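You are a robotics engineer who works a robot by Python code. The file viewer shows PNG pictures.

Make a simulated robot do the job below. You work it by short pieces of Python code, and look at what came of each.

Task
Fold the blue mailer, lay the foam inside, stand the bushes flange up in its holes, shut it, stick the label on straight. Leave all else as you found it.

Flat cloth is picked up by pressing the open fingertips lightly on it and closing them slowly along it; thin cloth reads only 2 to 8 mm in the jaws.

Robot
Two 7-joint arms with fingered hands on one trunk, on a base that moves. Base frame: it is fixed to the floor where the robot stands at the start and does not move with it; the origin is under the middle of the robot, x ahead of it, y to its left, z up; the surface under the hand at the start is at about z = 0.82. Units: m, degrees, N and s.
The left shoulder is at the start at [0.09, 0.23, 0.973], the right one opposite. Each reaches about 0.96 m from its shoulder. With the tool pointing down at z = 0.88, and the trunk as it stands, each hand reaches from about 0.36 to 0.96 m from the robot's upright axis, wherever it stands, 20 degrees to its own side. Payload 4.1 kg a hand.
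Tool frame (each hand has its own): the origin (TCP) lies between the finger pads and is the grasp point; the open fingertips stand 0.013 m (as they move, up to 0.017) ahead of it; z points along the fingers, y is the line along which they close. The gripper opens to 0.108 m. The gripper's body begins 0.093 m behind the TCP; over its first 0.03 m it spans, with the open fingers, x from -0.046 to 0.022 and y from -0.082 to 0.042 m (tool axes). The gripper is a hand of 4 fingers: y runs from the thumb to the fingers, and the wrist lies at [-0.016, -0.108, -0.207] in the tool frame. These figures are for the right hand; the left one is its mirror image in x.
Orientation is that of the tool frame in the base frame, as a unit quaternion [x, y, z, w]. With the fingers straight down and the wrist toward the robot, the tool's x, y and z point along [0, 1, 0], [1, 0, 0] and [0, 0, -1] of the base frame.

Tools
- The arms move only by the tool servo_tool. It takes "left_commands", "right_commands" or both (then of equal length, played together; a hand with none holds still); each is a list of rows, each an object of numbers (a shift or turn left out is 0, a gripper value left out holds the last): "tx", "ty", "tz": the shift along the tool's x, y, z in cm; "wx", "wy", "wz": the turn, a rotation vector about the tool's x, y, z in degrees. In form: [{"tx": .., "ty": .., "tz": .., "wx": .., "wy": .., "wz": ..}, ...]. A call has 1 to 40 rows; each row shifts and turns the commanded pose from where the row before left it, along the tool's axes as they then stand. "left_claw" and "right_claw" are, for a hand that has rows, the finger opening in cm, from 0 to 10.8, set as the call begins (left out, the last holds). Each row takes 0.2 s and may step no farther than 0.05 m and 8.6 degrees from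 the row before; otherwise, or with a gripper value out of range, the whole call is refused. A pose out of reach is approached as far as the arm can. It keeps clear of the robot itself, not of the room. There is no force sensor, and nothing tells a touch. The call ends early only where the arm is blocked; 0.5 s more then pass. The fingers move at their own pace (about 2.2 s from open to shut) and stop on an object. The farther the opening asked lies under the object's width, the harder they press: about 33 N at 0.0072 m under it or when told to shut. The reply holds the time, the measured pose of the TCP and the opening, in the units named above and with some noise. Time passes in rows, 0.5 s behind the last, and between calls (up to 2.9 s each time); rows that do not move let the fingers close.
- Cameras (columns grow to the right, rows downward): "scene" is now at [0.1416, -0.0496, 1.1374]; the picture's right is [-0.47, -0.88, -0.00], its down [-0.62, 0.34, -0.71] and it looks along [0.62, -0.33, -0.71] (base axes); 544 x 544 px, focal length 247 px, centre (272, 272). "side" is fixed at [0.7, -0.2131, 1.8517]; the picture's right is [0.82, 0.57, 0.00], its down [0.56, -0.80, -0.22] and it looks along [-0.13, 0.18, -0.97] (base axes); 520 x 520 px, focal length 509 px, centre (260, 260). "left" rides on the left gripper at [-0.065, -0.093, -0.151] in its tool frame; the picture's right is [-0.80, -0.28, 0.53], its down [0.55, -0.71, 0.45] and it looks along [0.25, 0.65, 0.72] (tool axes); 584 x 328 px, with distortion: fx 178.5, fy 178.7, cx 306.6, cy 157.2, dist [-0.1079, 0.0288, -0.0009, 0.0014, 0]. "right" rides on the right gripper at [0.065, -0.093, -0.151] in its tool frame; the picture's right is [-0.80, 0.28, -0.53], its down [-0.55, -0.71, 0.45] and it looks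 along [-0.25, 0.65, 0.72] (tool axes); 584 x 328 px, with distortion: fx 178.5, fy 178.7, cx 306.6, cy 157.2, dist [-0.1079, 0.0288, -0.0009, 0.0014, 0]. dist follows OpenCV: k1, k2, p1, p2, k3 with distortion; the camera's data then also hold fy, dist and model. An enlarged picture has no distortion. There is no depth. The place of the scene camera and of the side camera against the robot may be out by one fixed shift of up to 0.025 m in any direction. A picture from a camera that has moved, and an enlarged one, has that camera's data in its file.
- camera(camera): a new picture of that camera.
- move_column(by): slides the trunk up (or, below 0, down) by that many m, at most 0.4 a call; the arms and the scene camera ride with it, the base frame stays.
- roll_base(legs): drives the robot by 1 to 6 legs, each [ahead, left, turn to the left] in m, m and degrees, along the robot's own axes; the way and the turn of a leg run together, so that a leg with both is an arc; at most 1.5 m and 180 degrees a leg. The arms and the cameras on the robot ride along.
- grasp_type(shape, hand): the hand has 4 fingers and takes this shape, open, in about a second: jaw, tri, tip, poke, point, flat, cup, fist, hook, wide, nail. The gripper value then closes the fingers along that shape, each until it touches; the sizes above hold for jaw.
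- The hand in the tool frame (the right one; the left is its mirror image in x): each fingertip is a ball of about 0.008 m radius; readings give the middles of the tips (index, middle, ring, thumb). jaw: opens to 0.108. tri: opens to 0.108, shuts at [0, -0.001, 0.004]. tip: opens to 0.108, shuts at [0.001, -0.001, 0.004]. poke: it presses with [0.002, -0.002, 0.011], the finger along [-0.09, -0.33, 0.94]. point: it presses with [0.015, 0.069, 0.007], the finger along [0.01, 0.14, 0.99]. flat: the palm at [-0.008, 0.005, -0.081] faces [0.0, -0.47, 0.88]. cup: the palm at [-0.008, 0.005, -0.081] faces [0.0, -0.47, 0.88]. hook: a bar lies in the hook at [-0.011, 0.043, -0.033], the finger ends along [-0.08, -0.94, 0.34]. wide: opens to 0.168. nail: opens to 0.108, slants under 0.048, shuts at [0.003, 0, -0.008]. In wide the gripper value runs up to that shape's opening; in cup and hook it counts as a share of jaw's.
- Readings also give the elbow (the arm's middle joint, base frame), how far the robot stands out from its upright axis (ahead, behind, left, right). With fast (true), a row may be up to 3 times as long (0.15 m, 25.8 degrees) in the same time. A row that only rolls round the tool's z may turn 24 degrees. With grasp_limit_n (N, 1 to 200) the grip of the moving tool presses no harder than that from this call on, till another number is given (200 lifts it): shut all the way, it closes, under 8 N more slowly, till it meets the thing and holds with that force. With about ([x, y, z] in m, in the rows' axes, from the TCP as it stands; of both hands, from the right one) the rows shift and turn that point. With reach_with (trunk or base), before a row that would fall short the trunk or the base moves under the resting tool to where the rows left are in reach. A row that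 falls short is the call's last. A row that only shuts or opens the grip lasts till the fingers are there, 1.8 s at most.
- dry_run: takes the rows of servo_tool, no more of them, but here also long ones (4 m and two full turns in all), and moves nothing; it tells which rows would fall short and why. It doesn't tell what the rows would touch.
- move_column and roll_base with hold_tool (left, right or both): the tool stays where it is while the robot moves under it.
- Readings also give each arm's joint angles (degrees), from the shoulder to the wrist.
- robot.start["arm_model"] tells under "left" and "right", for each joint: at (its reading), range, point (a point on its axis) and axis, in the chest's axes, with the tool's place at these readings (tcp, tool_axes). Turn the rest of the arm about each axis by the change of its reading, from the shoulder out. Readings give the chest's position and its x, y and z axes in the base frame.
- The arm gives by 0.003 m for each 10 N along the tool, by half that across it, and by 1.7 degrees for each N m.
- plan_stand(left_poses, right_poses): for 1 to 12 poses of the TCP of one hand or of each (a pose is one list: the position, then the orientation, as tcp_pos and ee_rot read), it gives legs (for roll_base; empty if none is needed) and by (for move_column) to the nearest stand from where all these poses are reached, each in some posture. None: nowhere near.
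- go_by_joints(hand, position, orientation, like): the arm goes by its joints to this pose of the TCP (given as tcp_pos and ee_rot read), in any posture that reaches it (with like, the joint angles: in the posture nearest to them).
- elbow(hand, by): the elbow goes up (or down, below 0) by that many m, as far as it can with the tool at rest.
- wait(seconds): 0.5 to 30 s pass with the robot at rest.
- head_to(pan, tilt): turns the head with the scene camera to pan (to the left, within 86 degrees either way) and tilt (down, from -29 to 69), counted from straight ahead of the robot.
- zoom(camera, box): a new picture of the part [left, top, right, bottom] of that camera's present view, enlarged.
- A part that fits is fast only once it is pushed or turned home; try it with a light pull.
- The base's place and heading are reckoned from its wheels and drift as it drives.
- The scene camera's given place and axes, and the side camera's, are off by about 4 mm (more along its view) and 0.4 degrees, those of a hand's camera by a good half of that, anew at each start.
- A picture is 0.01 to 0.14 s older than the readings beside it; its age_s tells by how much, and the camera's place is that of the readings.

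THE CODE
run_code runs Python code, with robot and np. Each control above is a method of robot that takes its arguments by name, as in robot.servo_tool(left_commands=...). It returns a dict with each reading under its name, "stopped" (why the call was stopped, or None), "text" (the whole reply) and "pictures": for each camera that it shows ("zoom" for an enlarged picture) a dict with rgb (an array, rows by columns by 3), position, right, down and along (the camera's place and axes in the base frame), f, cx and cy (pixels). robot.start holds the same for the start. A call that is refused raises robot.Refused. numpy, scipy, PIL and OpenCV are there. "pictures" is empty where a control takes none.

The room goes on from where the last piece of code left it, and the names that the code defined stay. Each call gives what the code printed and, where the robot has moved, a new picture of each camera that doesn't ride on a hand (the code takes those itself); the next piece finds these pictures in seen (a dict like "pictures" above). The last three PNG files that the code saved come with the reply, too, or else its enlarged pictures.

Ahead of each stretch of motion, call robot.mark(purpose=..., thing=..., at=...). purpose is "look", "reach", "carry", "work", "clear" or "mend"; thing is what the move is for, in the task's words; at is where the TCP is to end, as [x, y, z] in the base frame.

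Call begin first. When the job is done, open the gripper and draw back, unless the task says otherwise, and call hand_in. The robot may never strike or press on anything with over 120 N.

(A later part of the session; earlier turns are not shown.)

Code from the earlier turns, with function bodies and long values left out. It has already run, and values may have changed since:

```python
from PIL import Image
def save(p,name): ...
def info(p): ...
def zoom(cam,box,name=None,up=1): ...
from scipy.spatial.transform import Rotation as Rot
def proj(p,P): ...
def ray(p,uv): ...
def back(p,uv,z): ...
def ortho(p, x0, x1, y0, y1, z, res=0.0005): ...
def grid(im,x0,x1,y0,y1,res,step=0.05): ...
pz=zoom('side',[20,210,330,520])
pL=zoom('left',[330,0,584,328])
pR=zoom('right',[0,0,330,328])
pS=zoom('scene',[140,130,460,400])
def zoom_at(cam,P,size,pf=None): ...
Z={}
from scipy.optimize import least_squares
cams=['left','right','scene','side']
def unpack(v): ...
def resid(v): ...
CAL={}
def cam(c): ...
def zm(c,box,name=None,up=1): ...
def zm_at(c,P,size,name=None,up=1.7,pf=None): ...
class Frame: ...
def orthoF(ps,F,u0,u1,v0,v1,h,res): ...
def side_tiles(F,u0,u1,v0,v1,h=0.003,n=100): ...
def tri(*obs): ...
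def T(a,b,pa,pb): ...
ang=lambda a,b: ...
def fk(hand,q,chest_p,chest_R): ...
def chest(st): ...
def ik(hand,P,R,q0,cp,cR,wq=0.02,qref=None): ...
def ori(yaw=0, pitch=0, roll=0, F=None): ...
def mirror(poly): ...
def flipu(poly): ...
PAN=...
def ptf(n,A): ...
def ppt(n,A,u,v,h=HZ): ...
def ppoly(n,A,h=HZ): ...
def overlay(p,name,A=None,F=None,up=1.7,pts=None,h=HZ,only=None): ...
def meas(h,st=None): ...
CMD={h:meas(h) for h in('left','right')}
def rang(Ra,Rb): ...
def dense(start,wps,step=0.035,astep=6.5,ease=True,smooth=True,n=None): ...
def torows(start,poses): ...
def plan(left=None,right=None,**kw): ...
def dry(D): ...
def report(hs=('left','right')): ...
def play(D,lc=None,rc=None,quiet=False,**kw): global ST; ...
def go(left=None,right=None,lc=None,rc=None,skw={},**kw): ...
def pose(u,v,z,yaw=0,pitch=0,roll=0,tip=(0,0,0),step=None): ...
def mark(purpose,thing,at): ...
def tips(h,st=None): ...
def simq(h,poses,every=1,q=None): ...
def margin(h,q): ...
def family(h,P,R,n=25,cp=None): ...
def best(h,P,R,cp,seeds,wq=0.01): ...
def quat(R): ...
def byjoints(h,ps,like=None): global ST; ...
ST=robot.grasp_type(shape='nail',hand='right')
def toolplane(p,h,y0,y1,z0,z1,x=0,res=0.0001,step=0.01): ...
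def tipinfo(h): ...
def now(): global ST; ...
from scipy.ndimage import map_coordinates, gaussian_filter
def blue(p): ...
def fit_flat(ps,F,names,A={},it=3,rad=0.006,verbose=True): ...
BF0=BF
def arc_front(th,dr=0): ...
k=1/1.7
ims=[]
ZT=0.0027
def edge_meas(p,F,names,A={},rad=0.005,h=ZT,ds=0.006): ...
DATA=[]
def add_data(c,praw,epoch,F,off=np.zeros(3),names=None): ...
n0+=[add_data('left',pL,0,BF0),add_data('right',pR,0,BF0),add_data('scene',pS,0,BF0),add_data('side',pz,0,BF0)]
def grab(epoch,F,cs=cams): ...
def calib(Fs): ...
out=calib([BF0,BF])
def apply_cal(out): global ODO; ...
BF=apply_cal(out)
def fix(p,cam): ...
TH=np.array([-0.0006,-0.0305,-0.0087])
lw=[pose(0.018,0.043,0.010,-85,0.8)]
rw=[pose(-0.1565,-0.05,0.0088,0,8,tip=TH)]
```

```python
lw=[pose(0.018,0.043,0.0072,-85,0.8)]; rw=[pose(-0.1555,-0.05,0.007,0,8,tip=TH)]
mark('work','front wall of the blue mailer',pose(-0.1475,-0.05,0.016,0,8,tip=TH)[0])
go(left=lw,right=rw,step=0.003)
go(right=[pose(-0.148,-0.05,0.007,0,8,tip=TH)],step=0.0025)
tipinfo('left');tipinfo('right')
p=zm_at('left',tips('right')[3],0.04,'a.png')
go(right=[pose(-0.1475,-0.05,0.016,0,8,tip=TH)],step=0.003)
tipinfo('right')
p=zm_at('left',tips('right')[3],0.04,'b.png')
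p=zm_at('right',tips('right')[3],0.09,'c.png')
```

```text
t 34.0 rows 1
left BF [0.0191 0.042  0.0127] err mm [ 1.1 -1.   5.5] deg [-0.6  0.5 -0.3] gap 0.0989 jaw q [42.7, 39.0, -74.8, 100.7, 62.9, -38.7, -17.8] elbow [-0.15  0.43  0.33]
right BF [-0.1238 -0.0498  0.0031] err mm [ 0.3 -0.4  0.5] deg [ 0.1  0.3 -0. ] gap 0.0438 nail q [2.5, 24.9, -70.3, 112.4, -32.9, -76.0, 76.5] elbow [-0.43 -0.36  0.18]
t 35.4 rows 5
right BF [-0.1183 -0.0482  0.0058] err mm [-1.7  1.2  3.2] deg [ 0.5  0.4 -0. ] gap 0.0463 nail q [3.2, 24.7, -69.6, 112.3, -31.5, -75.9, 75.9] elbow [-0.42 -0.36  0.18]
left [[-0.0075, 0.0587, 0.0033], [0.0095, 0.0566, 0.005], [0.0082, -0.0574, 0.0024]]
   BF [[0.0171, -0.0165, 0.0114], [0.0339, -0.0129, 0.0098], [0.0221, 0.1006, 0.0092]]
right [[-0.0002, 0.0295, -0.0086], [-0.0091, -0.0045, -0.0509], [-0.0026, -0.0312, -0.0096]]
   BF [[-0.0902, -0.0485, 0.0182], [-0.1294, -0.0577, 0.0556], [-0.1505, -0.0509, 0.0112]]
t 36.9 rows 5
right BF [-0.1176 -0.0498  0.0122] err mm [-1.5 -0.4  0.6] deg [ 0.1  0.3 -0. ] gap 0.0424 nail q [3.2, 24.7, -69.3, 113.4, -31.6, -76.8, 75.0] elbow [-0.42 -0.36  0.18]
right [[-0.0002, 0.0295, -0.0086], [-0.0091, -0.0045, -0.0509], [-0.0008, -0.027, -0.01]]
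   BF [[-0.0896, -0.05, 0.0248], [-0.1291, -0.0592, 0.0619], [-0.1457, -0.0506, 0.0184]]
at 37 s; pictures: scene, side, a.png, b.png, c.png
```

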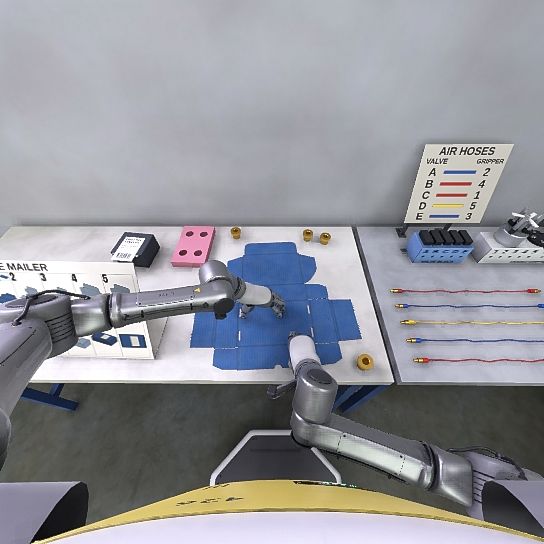

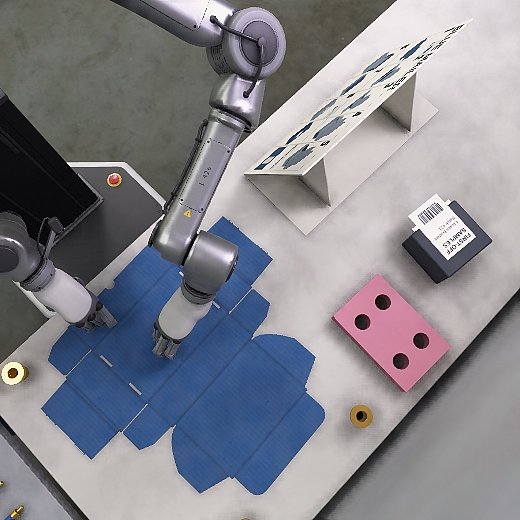

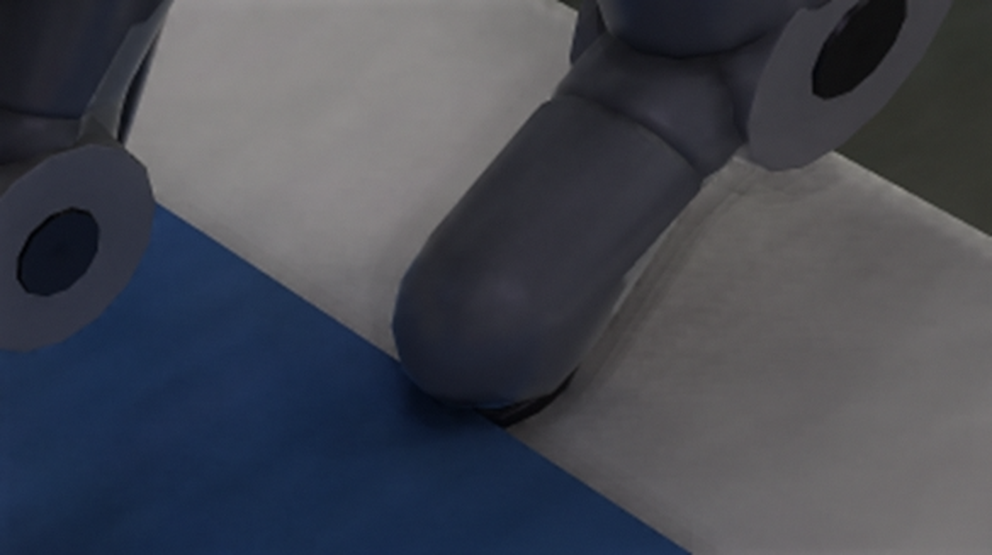

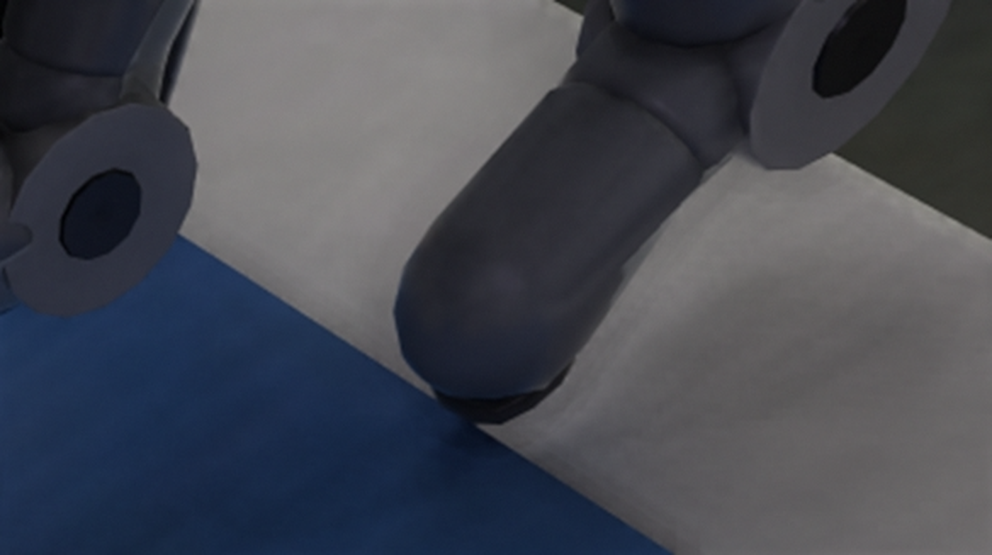

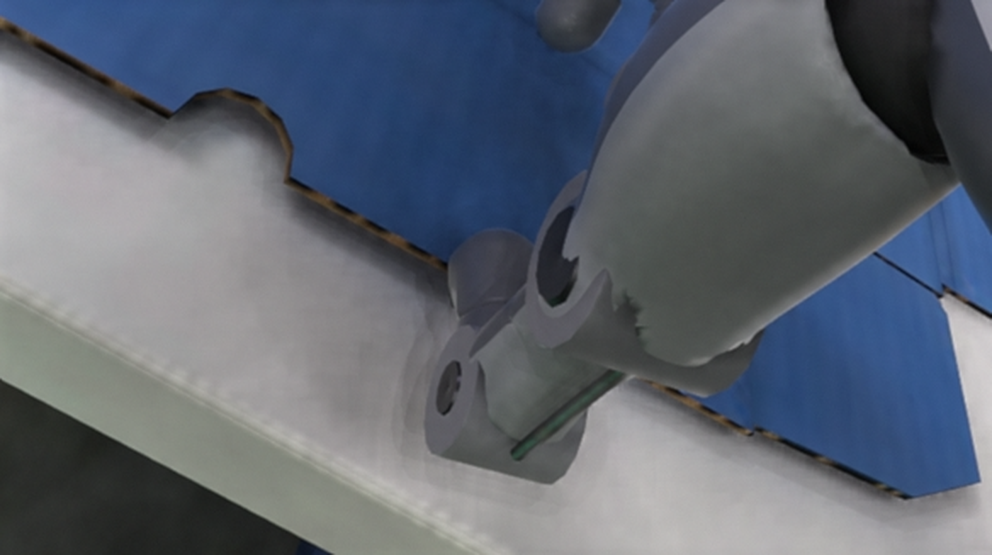

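```python
flatn=[n for n in PAN if n not in('front','eFL','eFR')]
T0=side_tiles(BF,-0.17,0.38,-0.28,0.28,n=200)
Fs=fit_flat(T0,BF,flatn,rad=0.01,it=4)
X=BF.w([-0.143,-0.0,0.006])
for c,n in(('left','a.png'),('right','b.png')):
    p=zm_at(c,X,0.07); overlay(p,n,{},Fs,h=ZT,up=1.7); globals()['q_'+c]=p
```

```text
fit [ 0.4889 -0.2452  0.82  ] -6.55 n 256 mad mm 0.103821064315691 vs BF [ 0.0018 -0.0009  0.    ] 0.65
at 37 s; pictures: a.png, b.png
```

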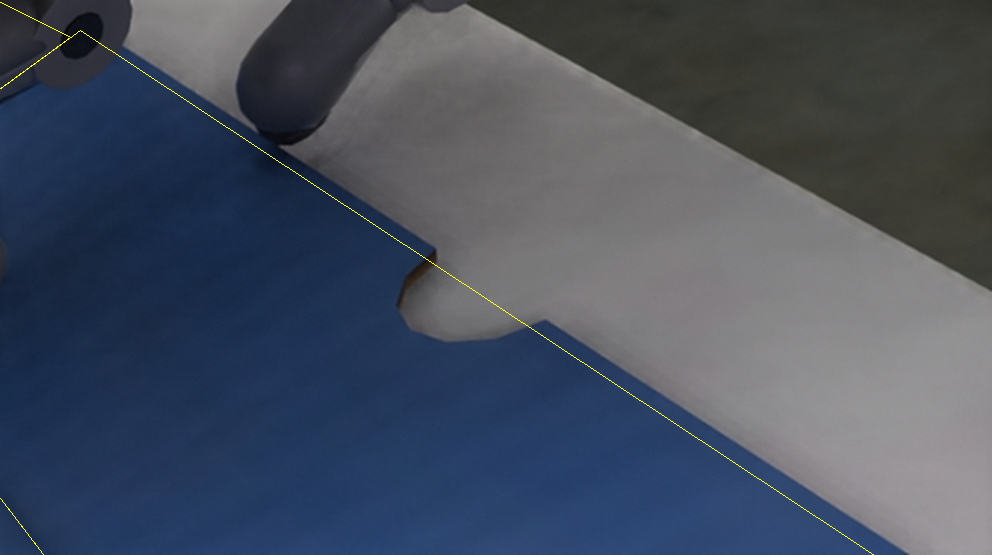

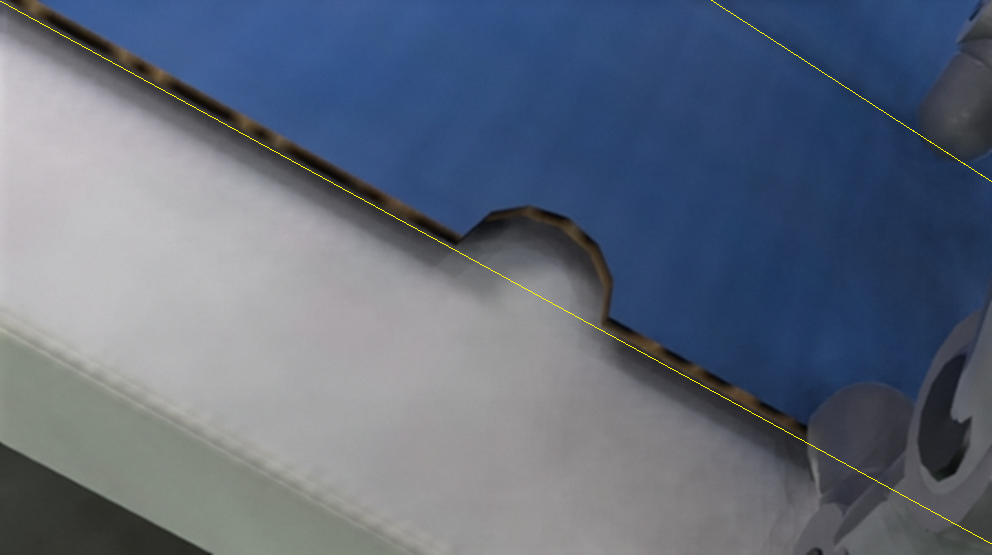

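```python
BF=Fs
k=1/1.7
for nm,a,b in(('R',(436,248),(609,317)),('L',(545,320),(459,238))):
    X,e=tri((q_left,np.array(a)*k),(q_right,np.array(b)*k)); print(nm,BF.l(X),e)
print(BF.l(tips('right')))
for z in (0.005,0.008,0.01): print('nail edge if z',z,BF.l(back(q_left,np.array((272,143))*k,0.82+z)))
print(BF.l(q_left['position']))
```

```text
R [-0.1457 -0.0102  0.0055] [0.0012 0.0012]
L [-0.1458  0.0122  0.0052] [0.0008 0.0008]
[[-0.0919 -0.048   0.0248]
 [-0.1316 -0.0567  0.0619]
 [-0.1359 -0.0744  0.0703]
 [-0.1481 -0.048   0.0184]]
nail edge if z 0.005 [[-0.1461 -0.0503  0.005 ]]
nail edge if z 0.008 [[-0.1443 -0.0469  0.008 ]]
nail edge if z 0.01 [[-0.1432 -0.0445  0.01  ]]
[-0.0537  0.1343  0.1637]
at 37 s; pictures: none, as the robot has not moved
```

```python
TH=np.array([-0.0007,-0.029,-0.0093])
v=-0.05
W=[pose(-0.156,v,0.019,0,13,tip=TH,step=0.008),pose(-0.159,v,0.013,0,20,tip=TH,step=0.006),pose(-0.157,v,0.008,0,20,tip=TH,step=0.004),
   pose(-0.150,v,0.008,0,20,tip=TH,step=0.004),pose(-0.147,v,0.012,0,20,tip=TH,step=0.005),pose(-0.1445,v,0.020,0,20,tip=TH,step=0.006),pose(-0.1385,v,0.036,0,20,tip=TH,step=0.007)]
D=plan(right=W,astep=4); o=dry(D)
if 'fall short' not in o['text']:
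    mark('work','front wall of the blue mailer',W[-1][0]); play(D); tipinfo('right')
    p=zm_at('left',tips('right')[3],0.08,'b.png')
    p=zm_at('right',tips('right')[3],0.12,'c.png')
```

```text
every row is in reach
right fingertips at the last pose, as now bent (base frame): [[0.401, -0.285, 0.875], [0.354, -0.289, 0.904], [0.345, -0.306, 0.911], [0.347, -0.28, 0.857]]
t 39.8 rows 12
right BF [-0.1089 -0.0502  0.0369] err mm [-0.8 -0.9 -0.3] deg [ 0.1  0.  -0.2] gap 0.0444 nail q [1.7, 26.4, -70.8, 112.3, -45.9, -71.8, 80.6] elbow [-0.43 -0.36  0.18]
right [[-0.0002, 0.0295, -0.0086], [-0.0091, -0.0045, -0.0509], [-0.0009, -0.0294, -0.009]]
   BF [[-0.0841, -0.0503, 0.055], [-0.1304, -0.0594, 0.0832], [-0.1396, -0.0512, 0.0354]]
at 40 s; pictures: scene, side, b.png, c.png
```

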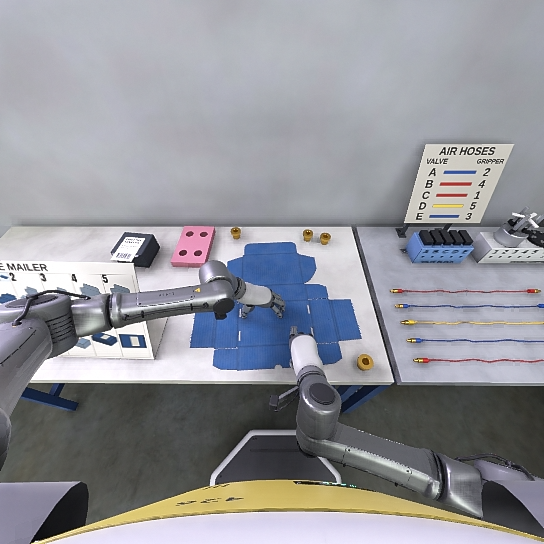

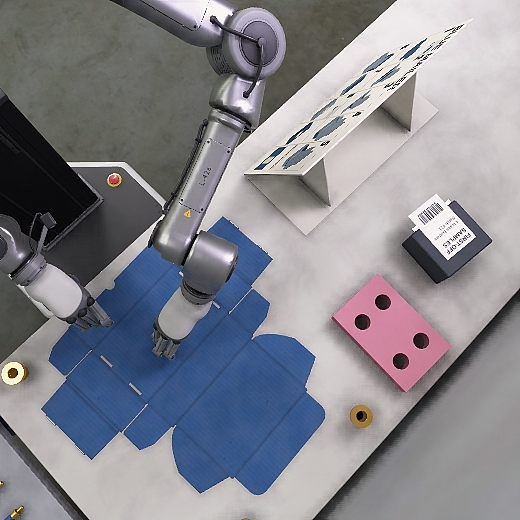

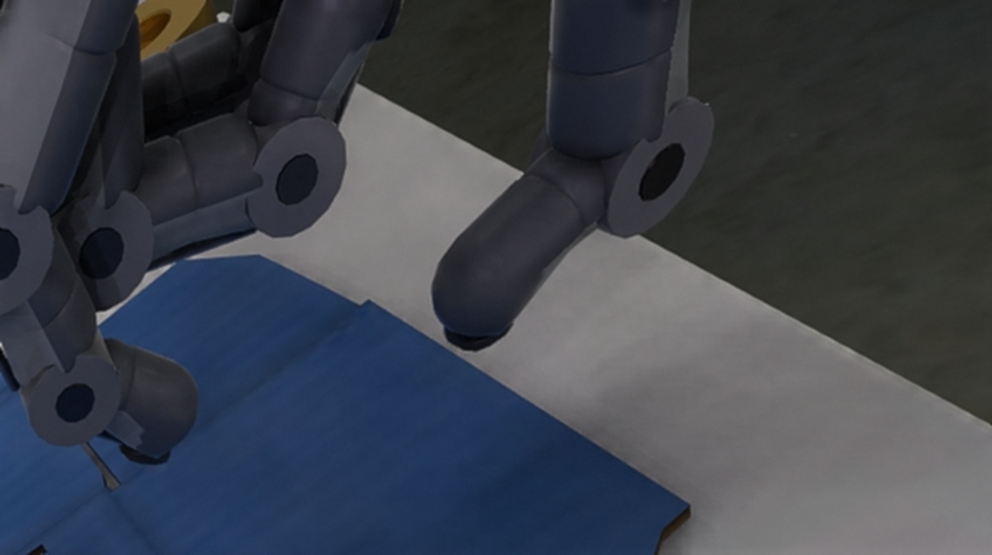

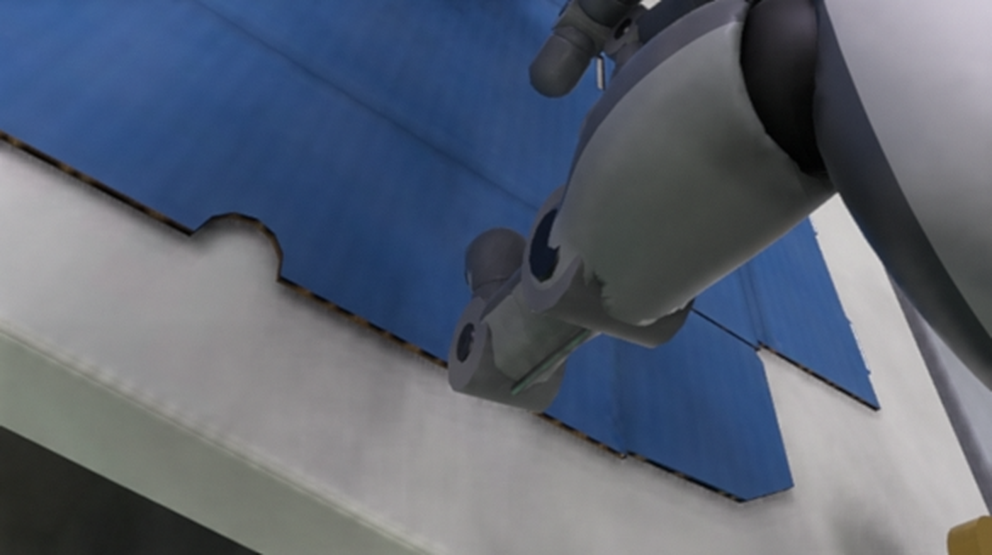

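```python
pl=zm_at('left',tips('right')[3]+BF.d([-0.008,0,0]),0.045,'a.png')
pr=zm_at('right',tips('right')[3]+BF.d([-0.008,0,0]),0.045,'b.png')
T0=side_tiles(BF,-0.17,0.38,-0.28,0.28,n=200)
Fs=fit_flat(T0,BF,flatn,rad=0.01,it=4)
X=BF.w([-0.143,-0.0,0.006])
for c in('left','right'): globals()['q_'+c]=zm_at(c,X,0.07)
ims=[orthoF(q,Fs,-0.16,-0.12,-0.03,0.03,ZT,0.0001)[:400,:600] for q in(q_left,q_right)]
Image.fromarray(np.hstack(ims)).save('c.png')
```

```text
fit [ 0.4891 -0.2453  0.82  ] -6.46 n 255 mad mm 0.10067059051555768 vs BF [ 0.0002 -0.0001  0.    ] 0.09
at 40 s; pictures: a.png, b.png, c.png
```

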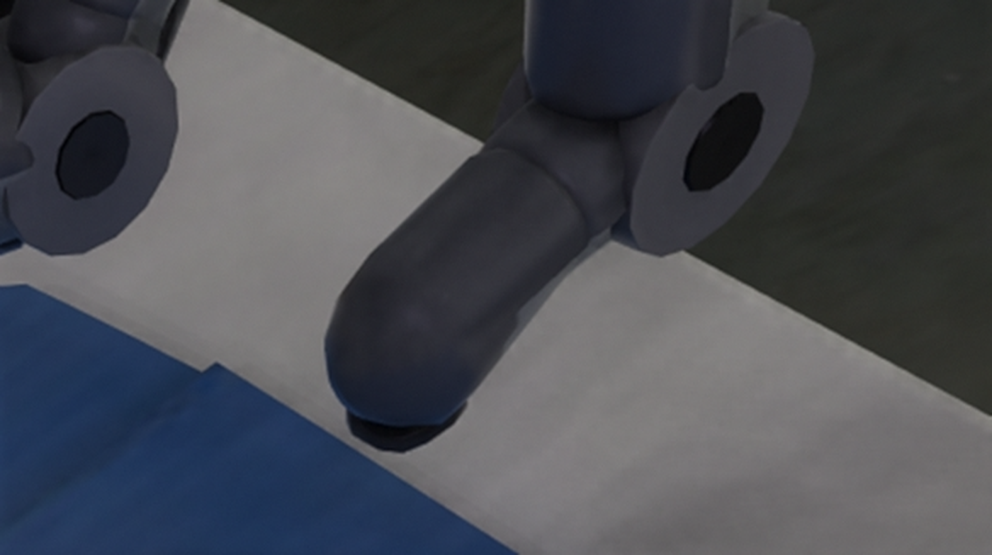

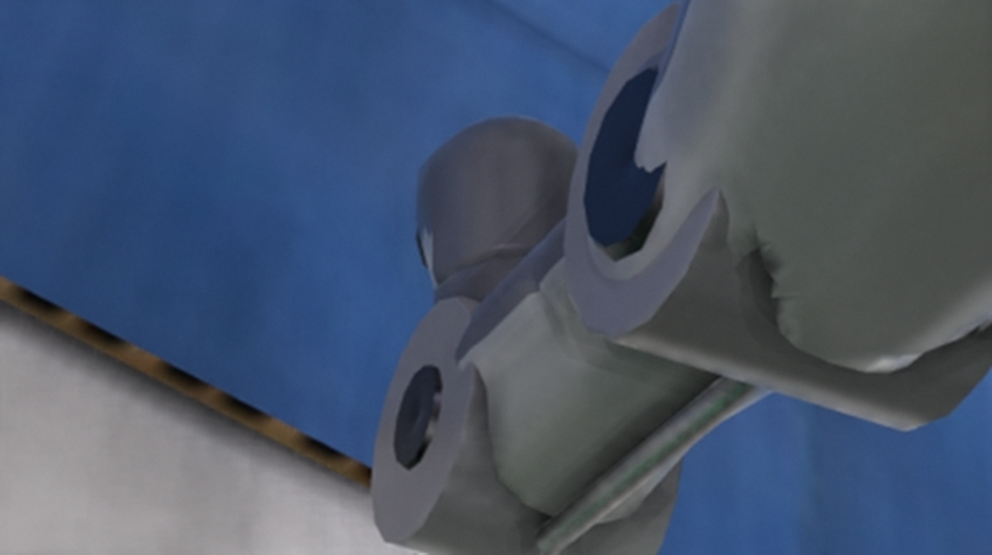

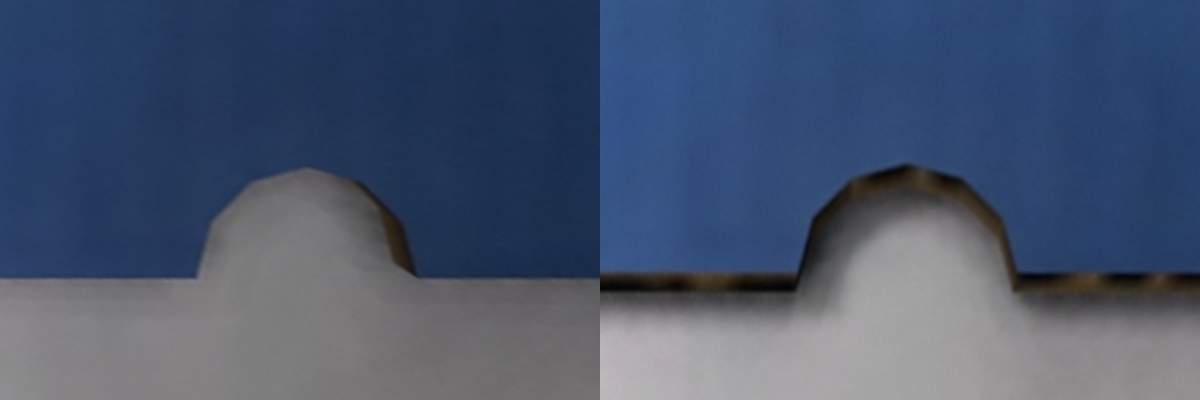

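```python
BF=Fs
P,R=meas('right')
X,e=tri((pl,np.array((722,142))*k),(pr,np.array((417,416))*k)); print('IP disc',R.T@(X-P),e,BF.l(X))
X2,e=tri((pl,np.array((408,345))*k),(pr,np.array((503,200))*k)); print('ball',R.T@(X2-P),e,BF.l(X2))
def onplane(p,uv,P0,n):
    d=ray(p,uv)[0]; return p['position']+d*((P0-p['position'])@n)/(d@n)
for uv in((378,447),(398,451),(350,430),(465,405)):
    print(uv,[ (R.T@(onplane(pl,np.array(uv)*k,X2+R[:,0]*dx,R[:,0])-X2)*1000).round(1) for dx in(-0.002,0,0.002)],(BF.R.T@(onplane(pl,np.array(uv)*k,X2,R[:,0])-X2)*1000).round(1))
print(R.T@(pl['position']-X2))
```

```text
IP disc [ 0.0056 -0.0534 -0.0196] [0.0002 0.0002] [-0.1661 -0.0445  0.0371]
ball [-0.0009 -0.0297 -0.0083] [0.0001 0.0001] [-0.1399 -0.051   0.0346]
(378, 447) [array([-2. ,  0.3, 10.1]), array([0. , 1.6, 9. ]), array([2. , 2.9, 7.9])] [ 4.6  0.  -7.9]
(398, 451) [array([-2. , -2.1, 11.3]), array([-0. , -0.7, 10.2]), array([2. , 0.6, 9.1])] [ 2.8 -0.  -9.8]
(350, 430) [array([-2. ,  3.7,  7.3]), array([0. , 5. , 6.3]), array([2. , 6.3, 5.2])] [ 6.8  0.  -4.2]
(465, 405) [array([-2. , -8.8,  8.9]), array([ 0. , -7.3,  7.8]), array([ 2. , -5.9,  6.8])] [-4.2 -0.  -9.9]
[ 0.1833  0.1244 -0.0917]
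at 40 s; pictures: none, as the robot has not moved
```

```python
TF=Frame(BF.o[0],BF.o[1],-9.7)
ps=cam('side'); pc=zm('scene',[170,300,420,400])
Bx=(-0.25,0.1,-0.42,0.45)
a=grid(orthoF(pc,TF,*Bx,0.0,0.0007),*Bx,0.0007,0.05); a.save('a.png')
pb=zm('side',[0,345,60,405],'b.png',1.5); pb2=zm('scene',[345,340,390,385],'c.png',1.5)
```

```text
at 40 s; pictures: a.png, b.png, c.png
```

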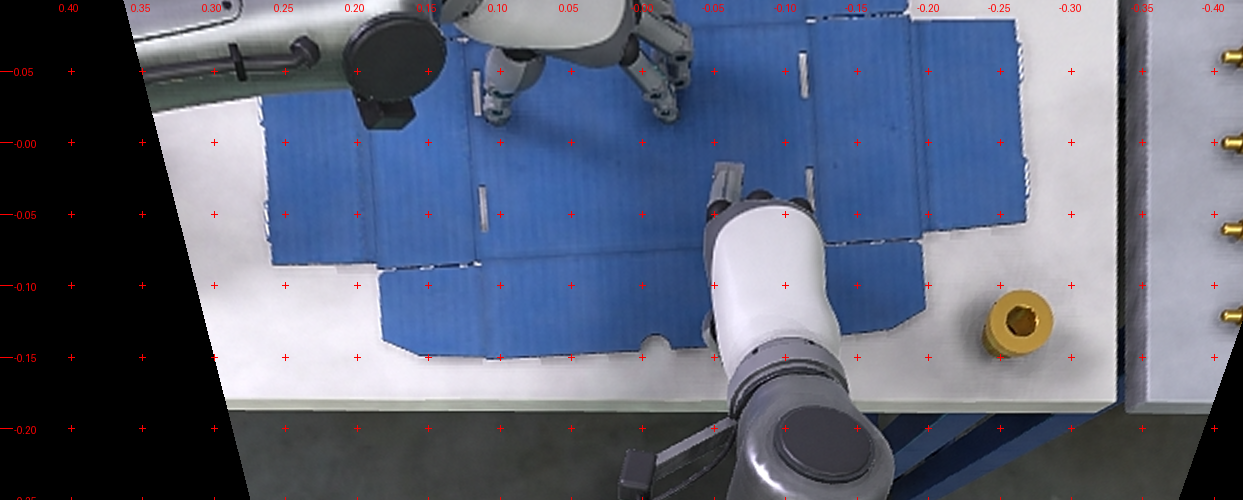

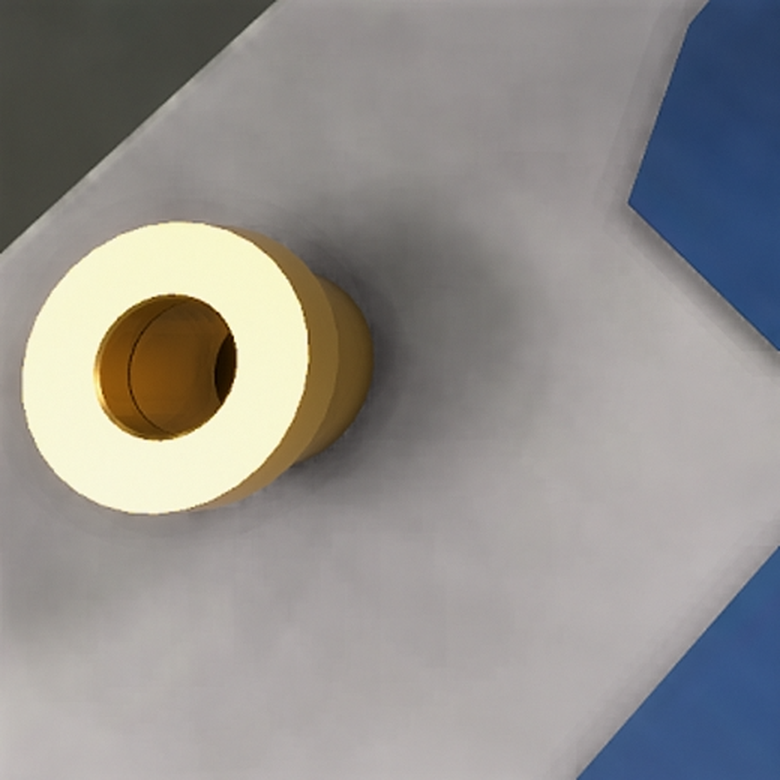

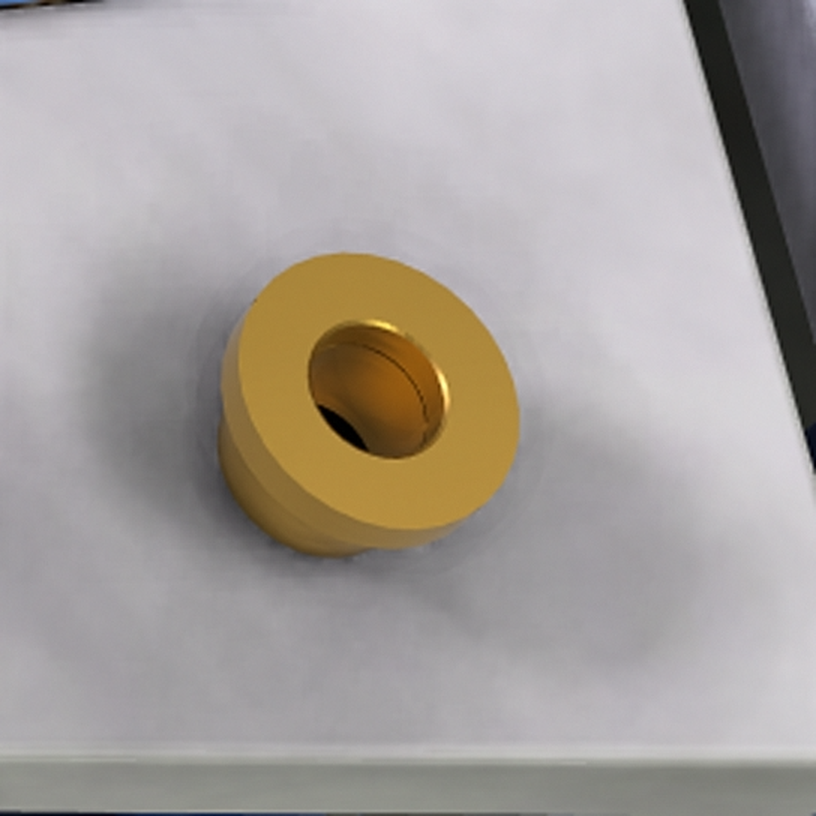

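```python
bushN,e=tri((pb,np.array((165.5,368))/1.5),(pb2,np.array((379,390))/1.5)); print(bushN,TF.l(bushN),e)
def basepose(st):
    x,y,h=st['robot x, y, heading']; return np.array([x,y,0]),Rot.from_euler('z',h,degrees=True).as_matrix()
def roll(legs,**kw):
    global ST
    b0,R0b=basepose(ST); ST=robot.roll_base(legs=legs,**kw); b1,R1b=basepose(ST); print(ST['stopped'],ST['robot x, y, heading'])
    dR=R1b@R0b.T
    for h in CMD:
        if kw.get('hold_tool') in(h,'both'): continue
        CMD[h]=(dR@(CMD[h][0]-b0)+b1,dR@CMD[h][1])
    return dR,b1-dR@b0
mark('work','blue mailer, drawn over the table edge',CMD['left'][0]+TF.d([-0.135,0.055,0]))
dR,dt=roll([[-0.035,0.077,-3.2],[-0.10,0.002,0]])
o=dR@BF.o+dt; BF=Frame(o[0],o[1],BF.deg+np.degrees(np.arctan2(dR[1,0],dR[0,0])))
report(); tipinfo('left')
pc=zm('scene',[190,230,380,385]); overlay(pc,'a.png',{},h=ZT,up=2)
```

```text
[ 0.3122 -0.47    0.8568] [-0.1366 -0.2513  0.0368] [0.0002 0.0002]
None [-0.1308, -0.0615, -13.1]
left BF [0.016  0.0464 0.0149] err mm [-0.6  2.6  7.7] deg [ 0.1  0.5 -0.4] gap 0.097 jaw q [43.2, 38.9, -75.0, 100.7, 62.9, -39.5, -17.6] elbow [-0.15  0.43  0.33]
right BF [-0.1097 -0.0463  0.0379] err mm [-1.4  2.7  0.7] deg [ 0.1  0.3 -0.6] gap 0.0444 nail q [1.7, 26.4, -70.8, 112.2, -45.9, -71.7, 80.7] elbow [-0.43 -0.36  0.19]
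left [[-0.008, 0.0513, 0.0049], [0.0102, 0.0538, 0.003], [0.0067, -0.052, 0.0038]]
   BF [[0.0122, -0.0054, 0.0105], [0.0305, -0.0064, 0.0126], [0.0185, 0.0987, 0.0106]]
at 42 s; pictures: scene, side, a.png
```

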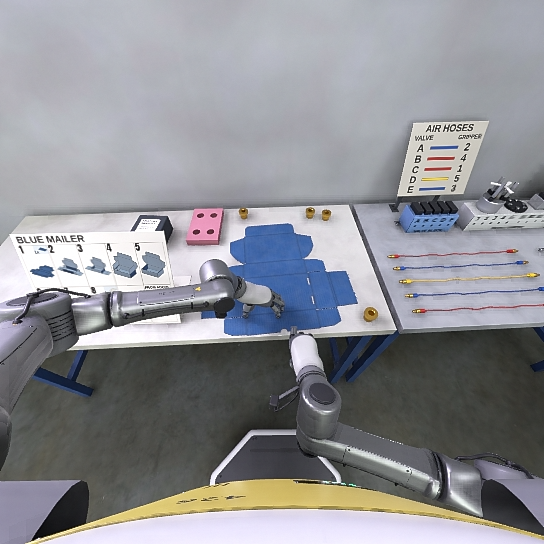

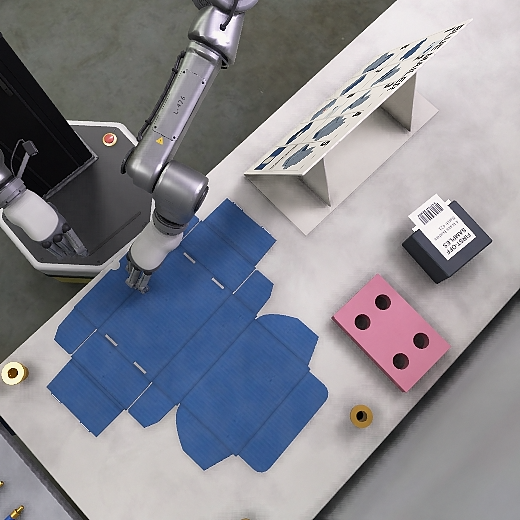

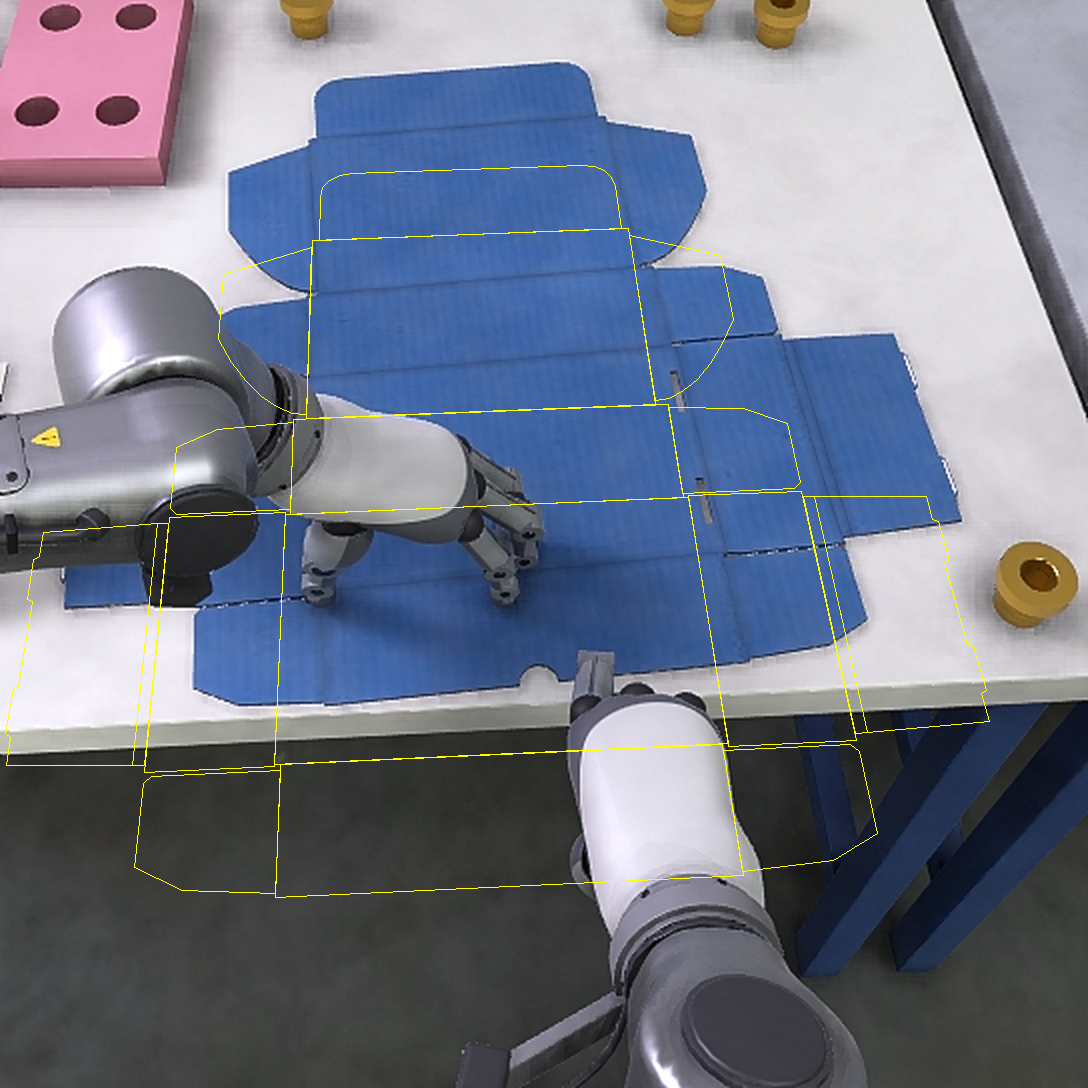

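```python
g=back(cam('side'),[(118,265)],0.823)[0]
F0=Frame(*(BF.w([0.112,-0.012,0])[:2]),BF.deg+2.5)
T0=side_tiles(F0,-0.17,0.38,-0.28,0.28,n=200)
Fs=fit_flat(T0,F0,list(PAN),rad=0.025,it=5); Fs=fit_flat(T0,Fs,list(PAN),rad=0.005)
Fc=fit_flat([pc],Fs,list(PAN),rad=0.012,it=4); Fc=fit_flat([pc],Fc,list(PAN),rad=0.005)
print('TF',TF.l(Fs.o),TF.l(Fc.o))
overlay(pc,'a.png',{},Fc,h=ZT,up=2)
p=zm_at('right',tips('left')[0],0.09,'b.png'); p=zm_at('right',tips('left')[3],0.07,'c.png')
```

```text
fit [ 0.4716 -0.2076  0.82  ] -6.67 n 277 mad mm 0.14841062609211456 vs BF [ 0.1084 -0.0126  0.    ] 3.59
fit [ 0.4717 -0.2076  0.82  ] -6.68 n 317 mad mm 0.1086872385293351 vs BF [ 0.1084 -0.0126  0.    ] 3.58
fit [ 0.4702 -0.2086  0.82  ] -6.69 n 254 mad mm 0.26017450295676686 vs BF [ 0.1071 -0.0138  0.    ] 3.57
fit [ 0.4702 -0.2085  0.82  ] -6.7 n 266 mad mm 0.2492732600150098 vs BF [ 0.1072 -0.0137  0.    ] 3.56
TF [-0.0236  0.0342  0.    ] [-0.0248  0.0331  0.    ]
at 42 s; pictures: a.png, b.png, c.png
```

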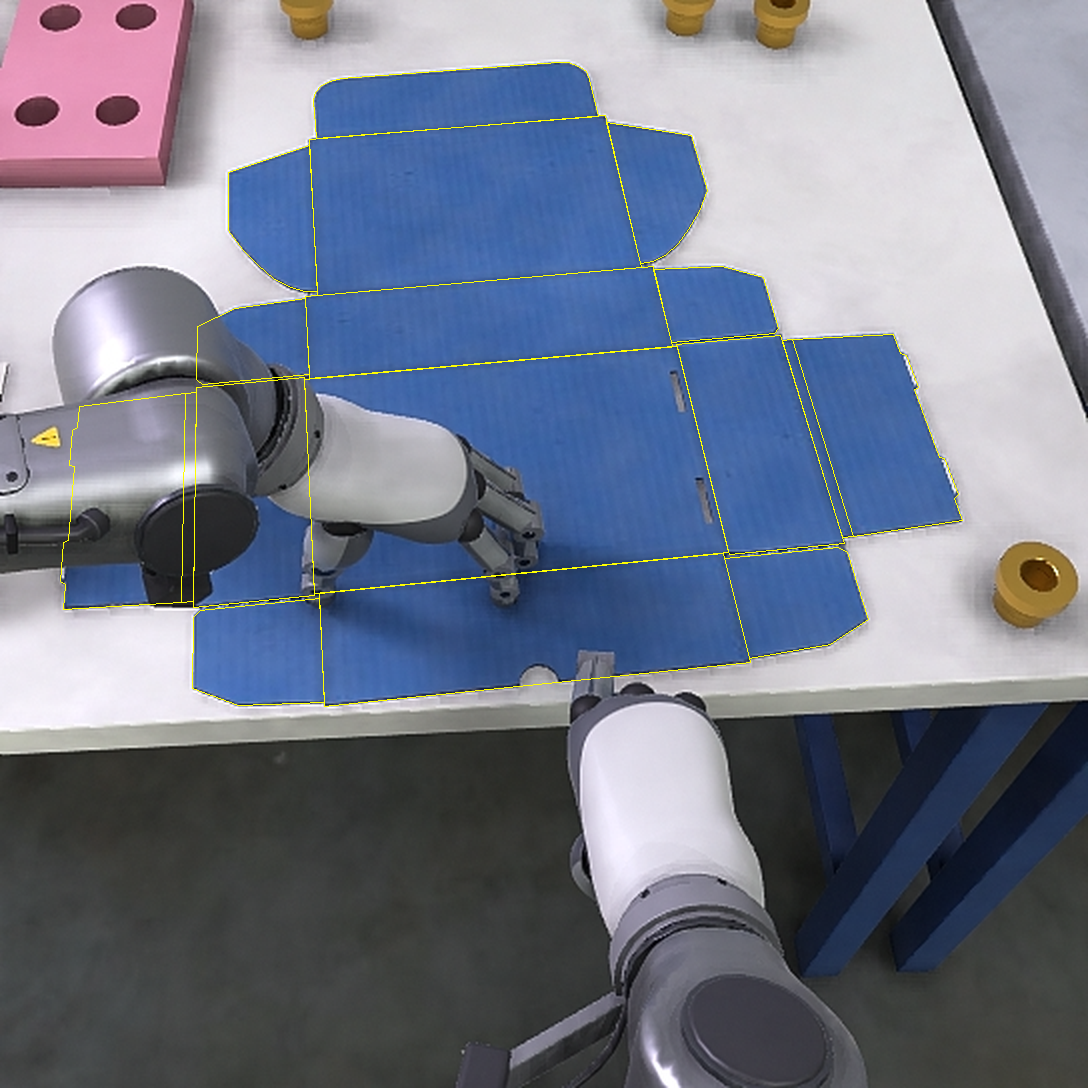

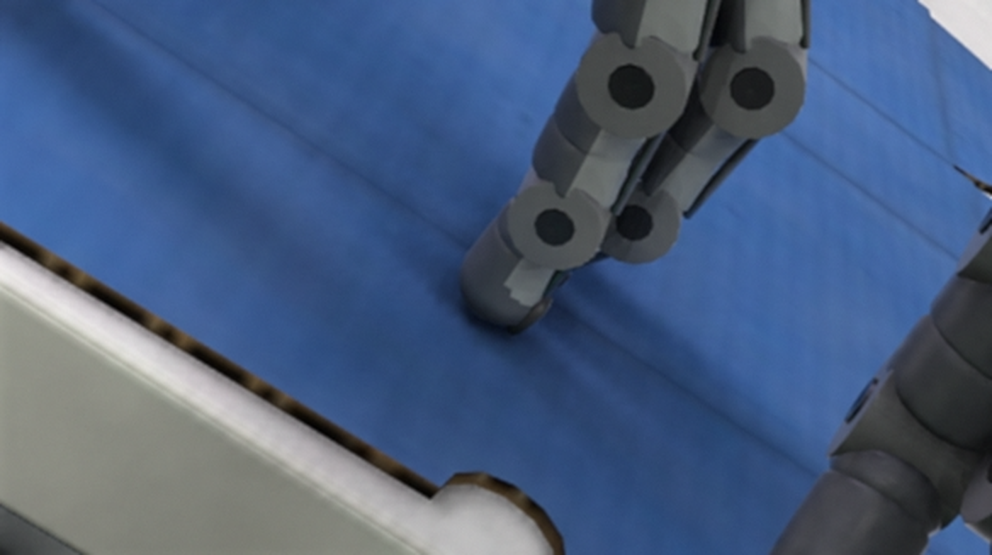

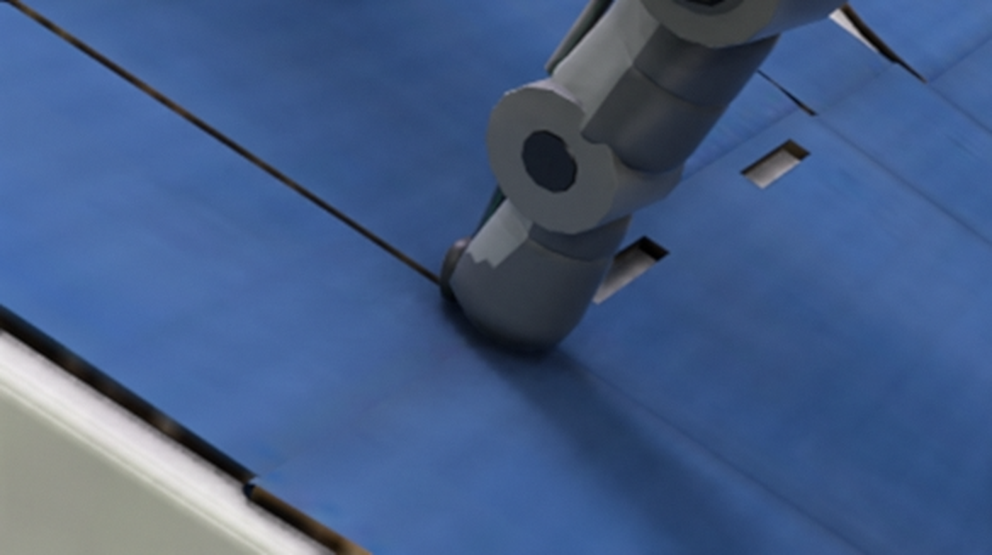

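```python
BF=Frame(Fc.o[0]+0.0005,Fc.o[1]+0.0003,-6.69)
def shape(h,s):
    global ST
    ST=robot.grasp_type(shape=s,hand=h); print(ST['stopped'],s,ST[h+'_finger_gap'],ST[h+'_fingertips'])
P,R=CMD['left']
W=[(P+[0,0,0.025],R),pose(0.0,0.10,0.045,-70)]
mark('mend','floor of the blue mailer',W[-1][0])
go(left=W,step=0.02)
shape('left','flat'); tipinfo('left'); print(BF.l(tips('left')))
p=zm_at('right',tips('left').mean(0),0.2,'b.png')
```

```text
t 44.3 rows 8
left BF [0.0005 0.1022 0.0544] err mm [0.5 2.2 9.4] deg [-0.1  0.1 -0.4] gap 0.1001 jaw q [43.3, 41.0, -67.0, 97.1, 57.5, -42.2, -2.2] elbow [-0.23  0.47  0.34]
None flat 0.1036 [[-0.0129, 0.1028, -0.026], [0.0104, 0.1103, -0.0171], [0.0344, 0.1026, -0.0235], [-0.014, 0.0517, -0.0279]]
left [[-0.0129, 0.1028, -0.026], [0.0104, 0.1103, -0.0171], [-0.014, 0.0517, -0.0279]]
   BF [[0.0242, 0.003, 0.0793], [0.0487, 0.004, 0.0705], [0.0054, 0.0505, 0.0811]]
[[0.0242 0.003  0.0793]
 [0.0487 0.004  0.0705]
 [0.0685 0.0196 0.077 ]
 [0.0054 0.0505 0.0811]]
at 45 s; pictures: scene, side, b.png
```

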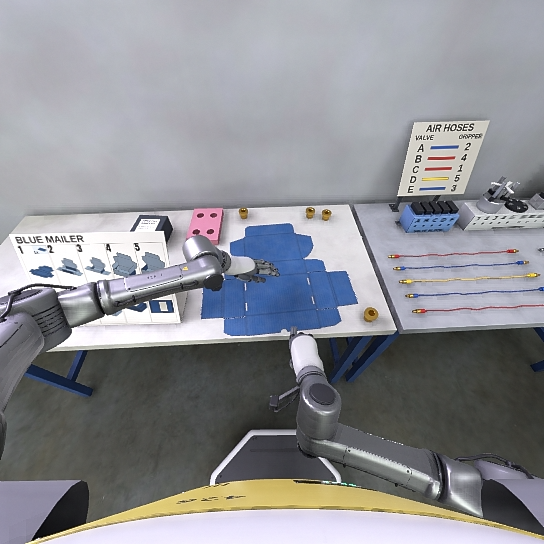

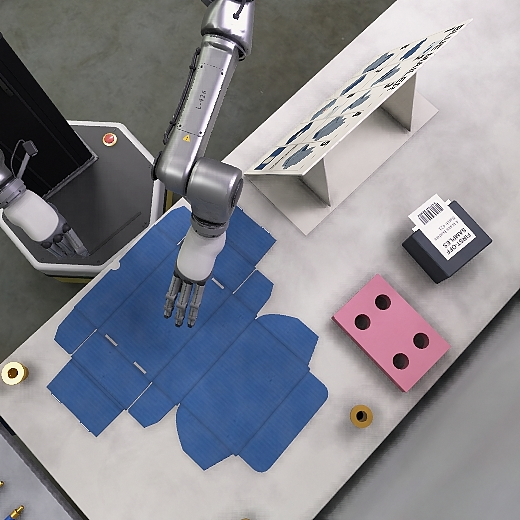

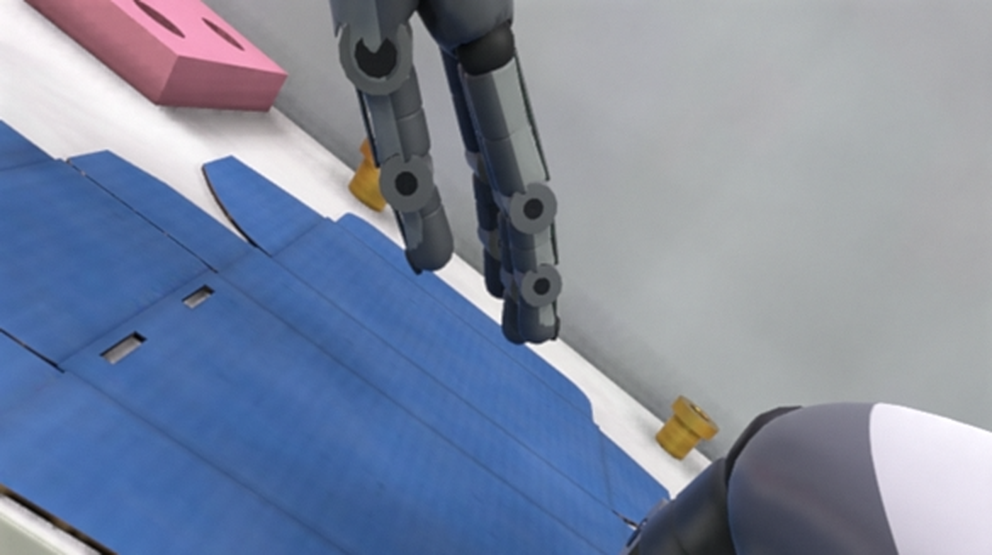

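```python
def sync(h):
    P,R=meas(h); CMD[h]=(P,R)
sync('left');sync('right')
MF=np.array([0.0104,0.1103,-0.0171])
a=pose(0.035,0.0,0.016,-70,tip=MF); b=pose(0.035,0.0,0.002,-70,tip=MF)
mark('reach','floor of the blue mailer',b[0])
go(left=[(a[0],a[1],0.025),(b[0],b[1],0.007)])
tipinfo('left')
def moved(ps,d,deg=0,about=None):
    Rz=Rot.from_euler('z',deg,degrees=True).as_matrix(); c=ps[0] if about is None else about
    return (c+Rz@(ps[0]-c)+d,Rz@ps[1])
c0=BF.w([0.035,0,0])
W=[moved(b,TF.d([-0.012,0.016,0]),-0.5,c0),moved(b,TF.d([-0.05,0.024,0]),-1.5,c0)]
mark('work','blue mailer, drawn over the table edge',W[-1][0])
go(left=W,step=0.012)
tipinfo('left')
F0=Frame(*(BF.o+TF.d([-0.05,0.022,0]))[:2],BF.deg)
pc=zm('scene',[170,220,380,385]); overlay(pc,'a.png',{},F0,h=ZT,up=2)
```

```text
t 46.6 rows 6
left BF [-0.0124  0.0994 -0.0143] err mm [ 0.1 -0.7  0.8] deg [-0.4  0.2  0.1] gap 0.1036 flat q [39.6, 36.6, -69.3, 89.4, 55.6, -36.6, -6.3] elbow [-0.24  0.46  0.31]
left [[-0.0126, 0.1041, -0.0266], [0.0117, 0.1157, -0.0223], [-0.0137, 0.0543, -0.0301]]
   BF [[0.011, -0.0027, 0.0129], [0.0379, -0.0053, 0.0088], [-0.007, 0.0438, 0.0161]]
t 48.3 rows 6
left BF [-0.0574  0.128  -0.0145] err mm [1.1 0.1 0.6] deg [-0.5  0.3 -0.5] gap 0.1036 flat q [34.0, 41.7, -68.6, 98.4, 49.9, -36.8, -3.7] elbow [-0.28  0.49  0.3 ]
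left [[-0.0126, 0.1041, -0.0266], [0.0132, 0.1155, -0.0217], [-0.0137, 0.0543, -0.0301]]
   BF [[-0.0357, 0.0256, 0.0129], [-0.0076, 0.0232, 0.0083], [-0.053, 0.0724, 0.016]]
at 48 s; pictures: scene, side, a.png
```

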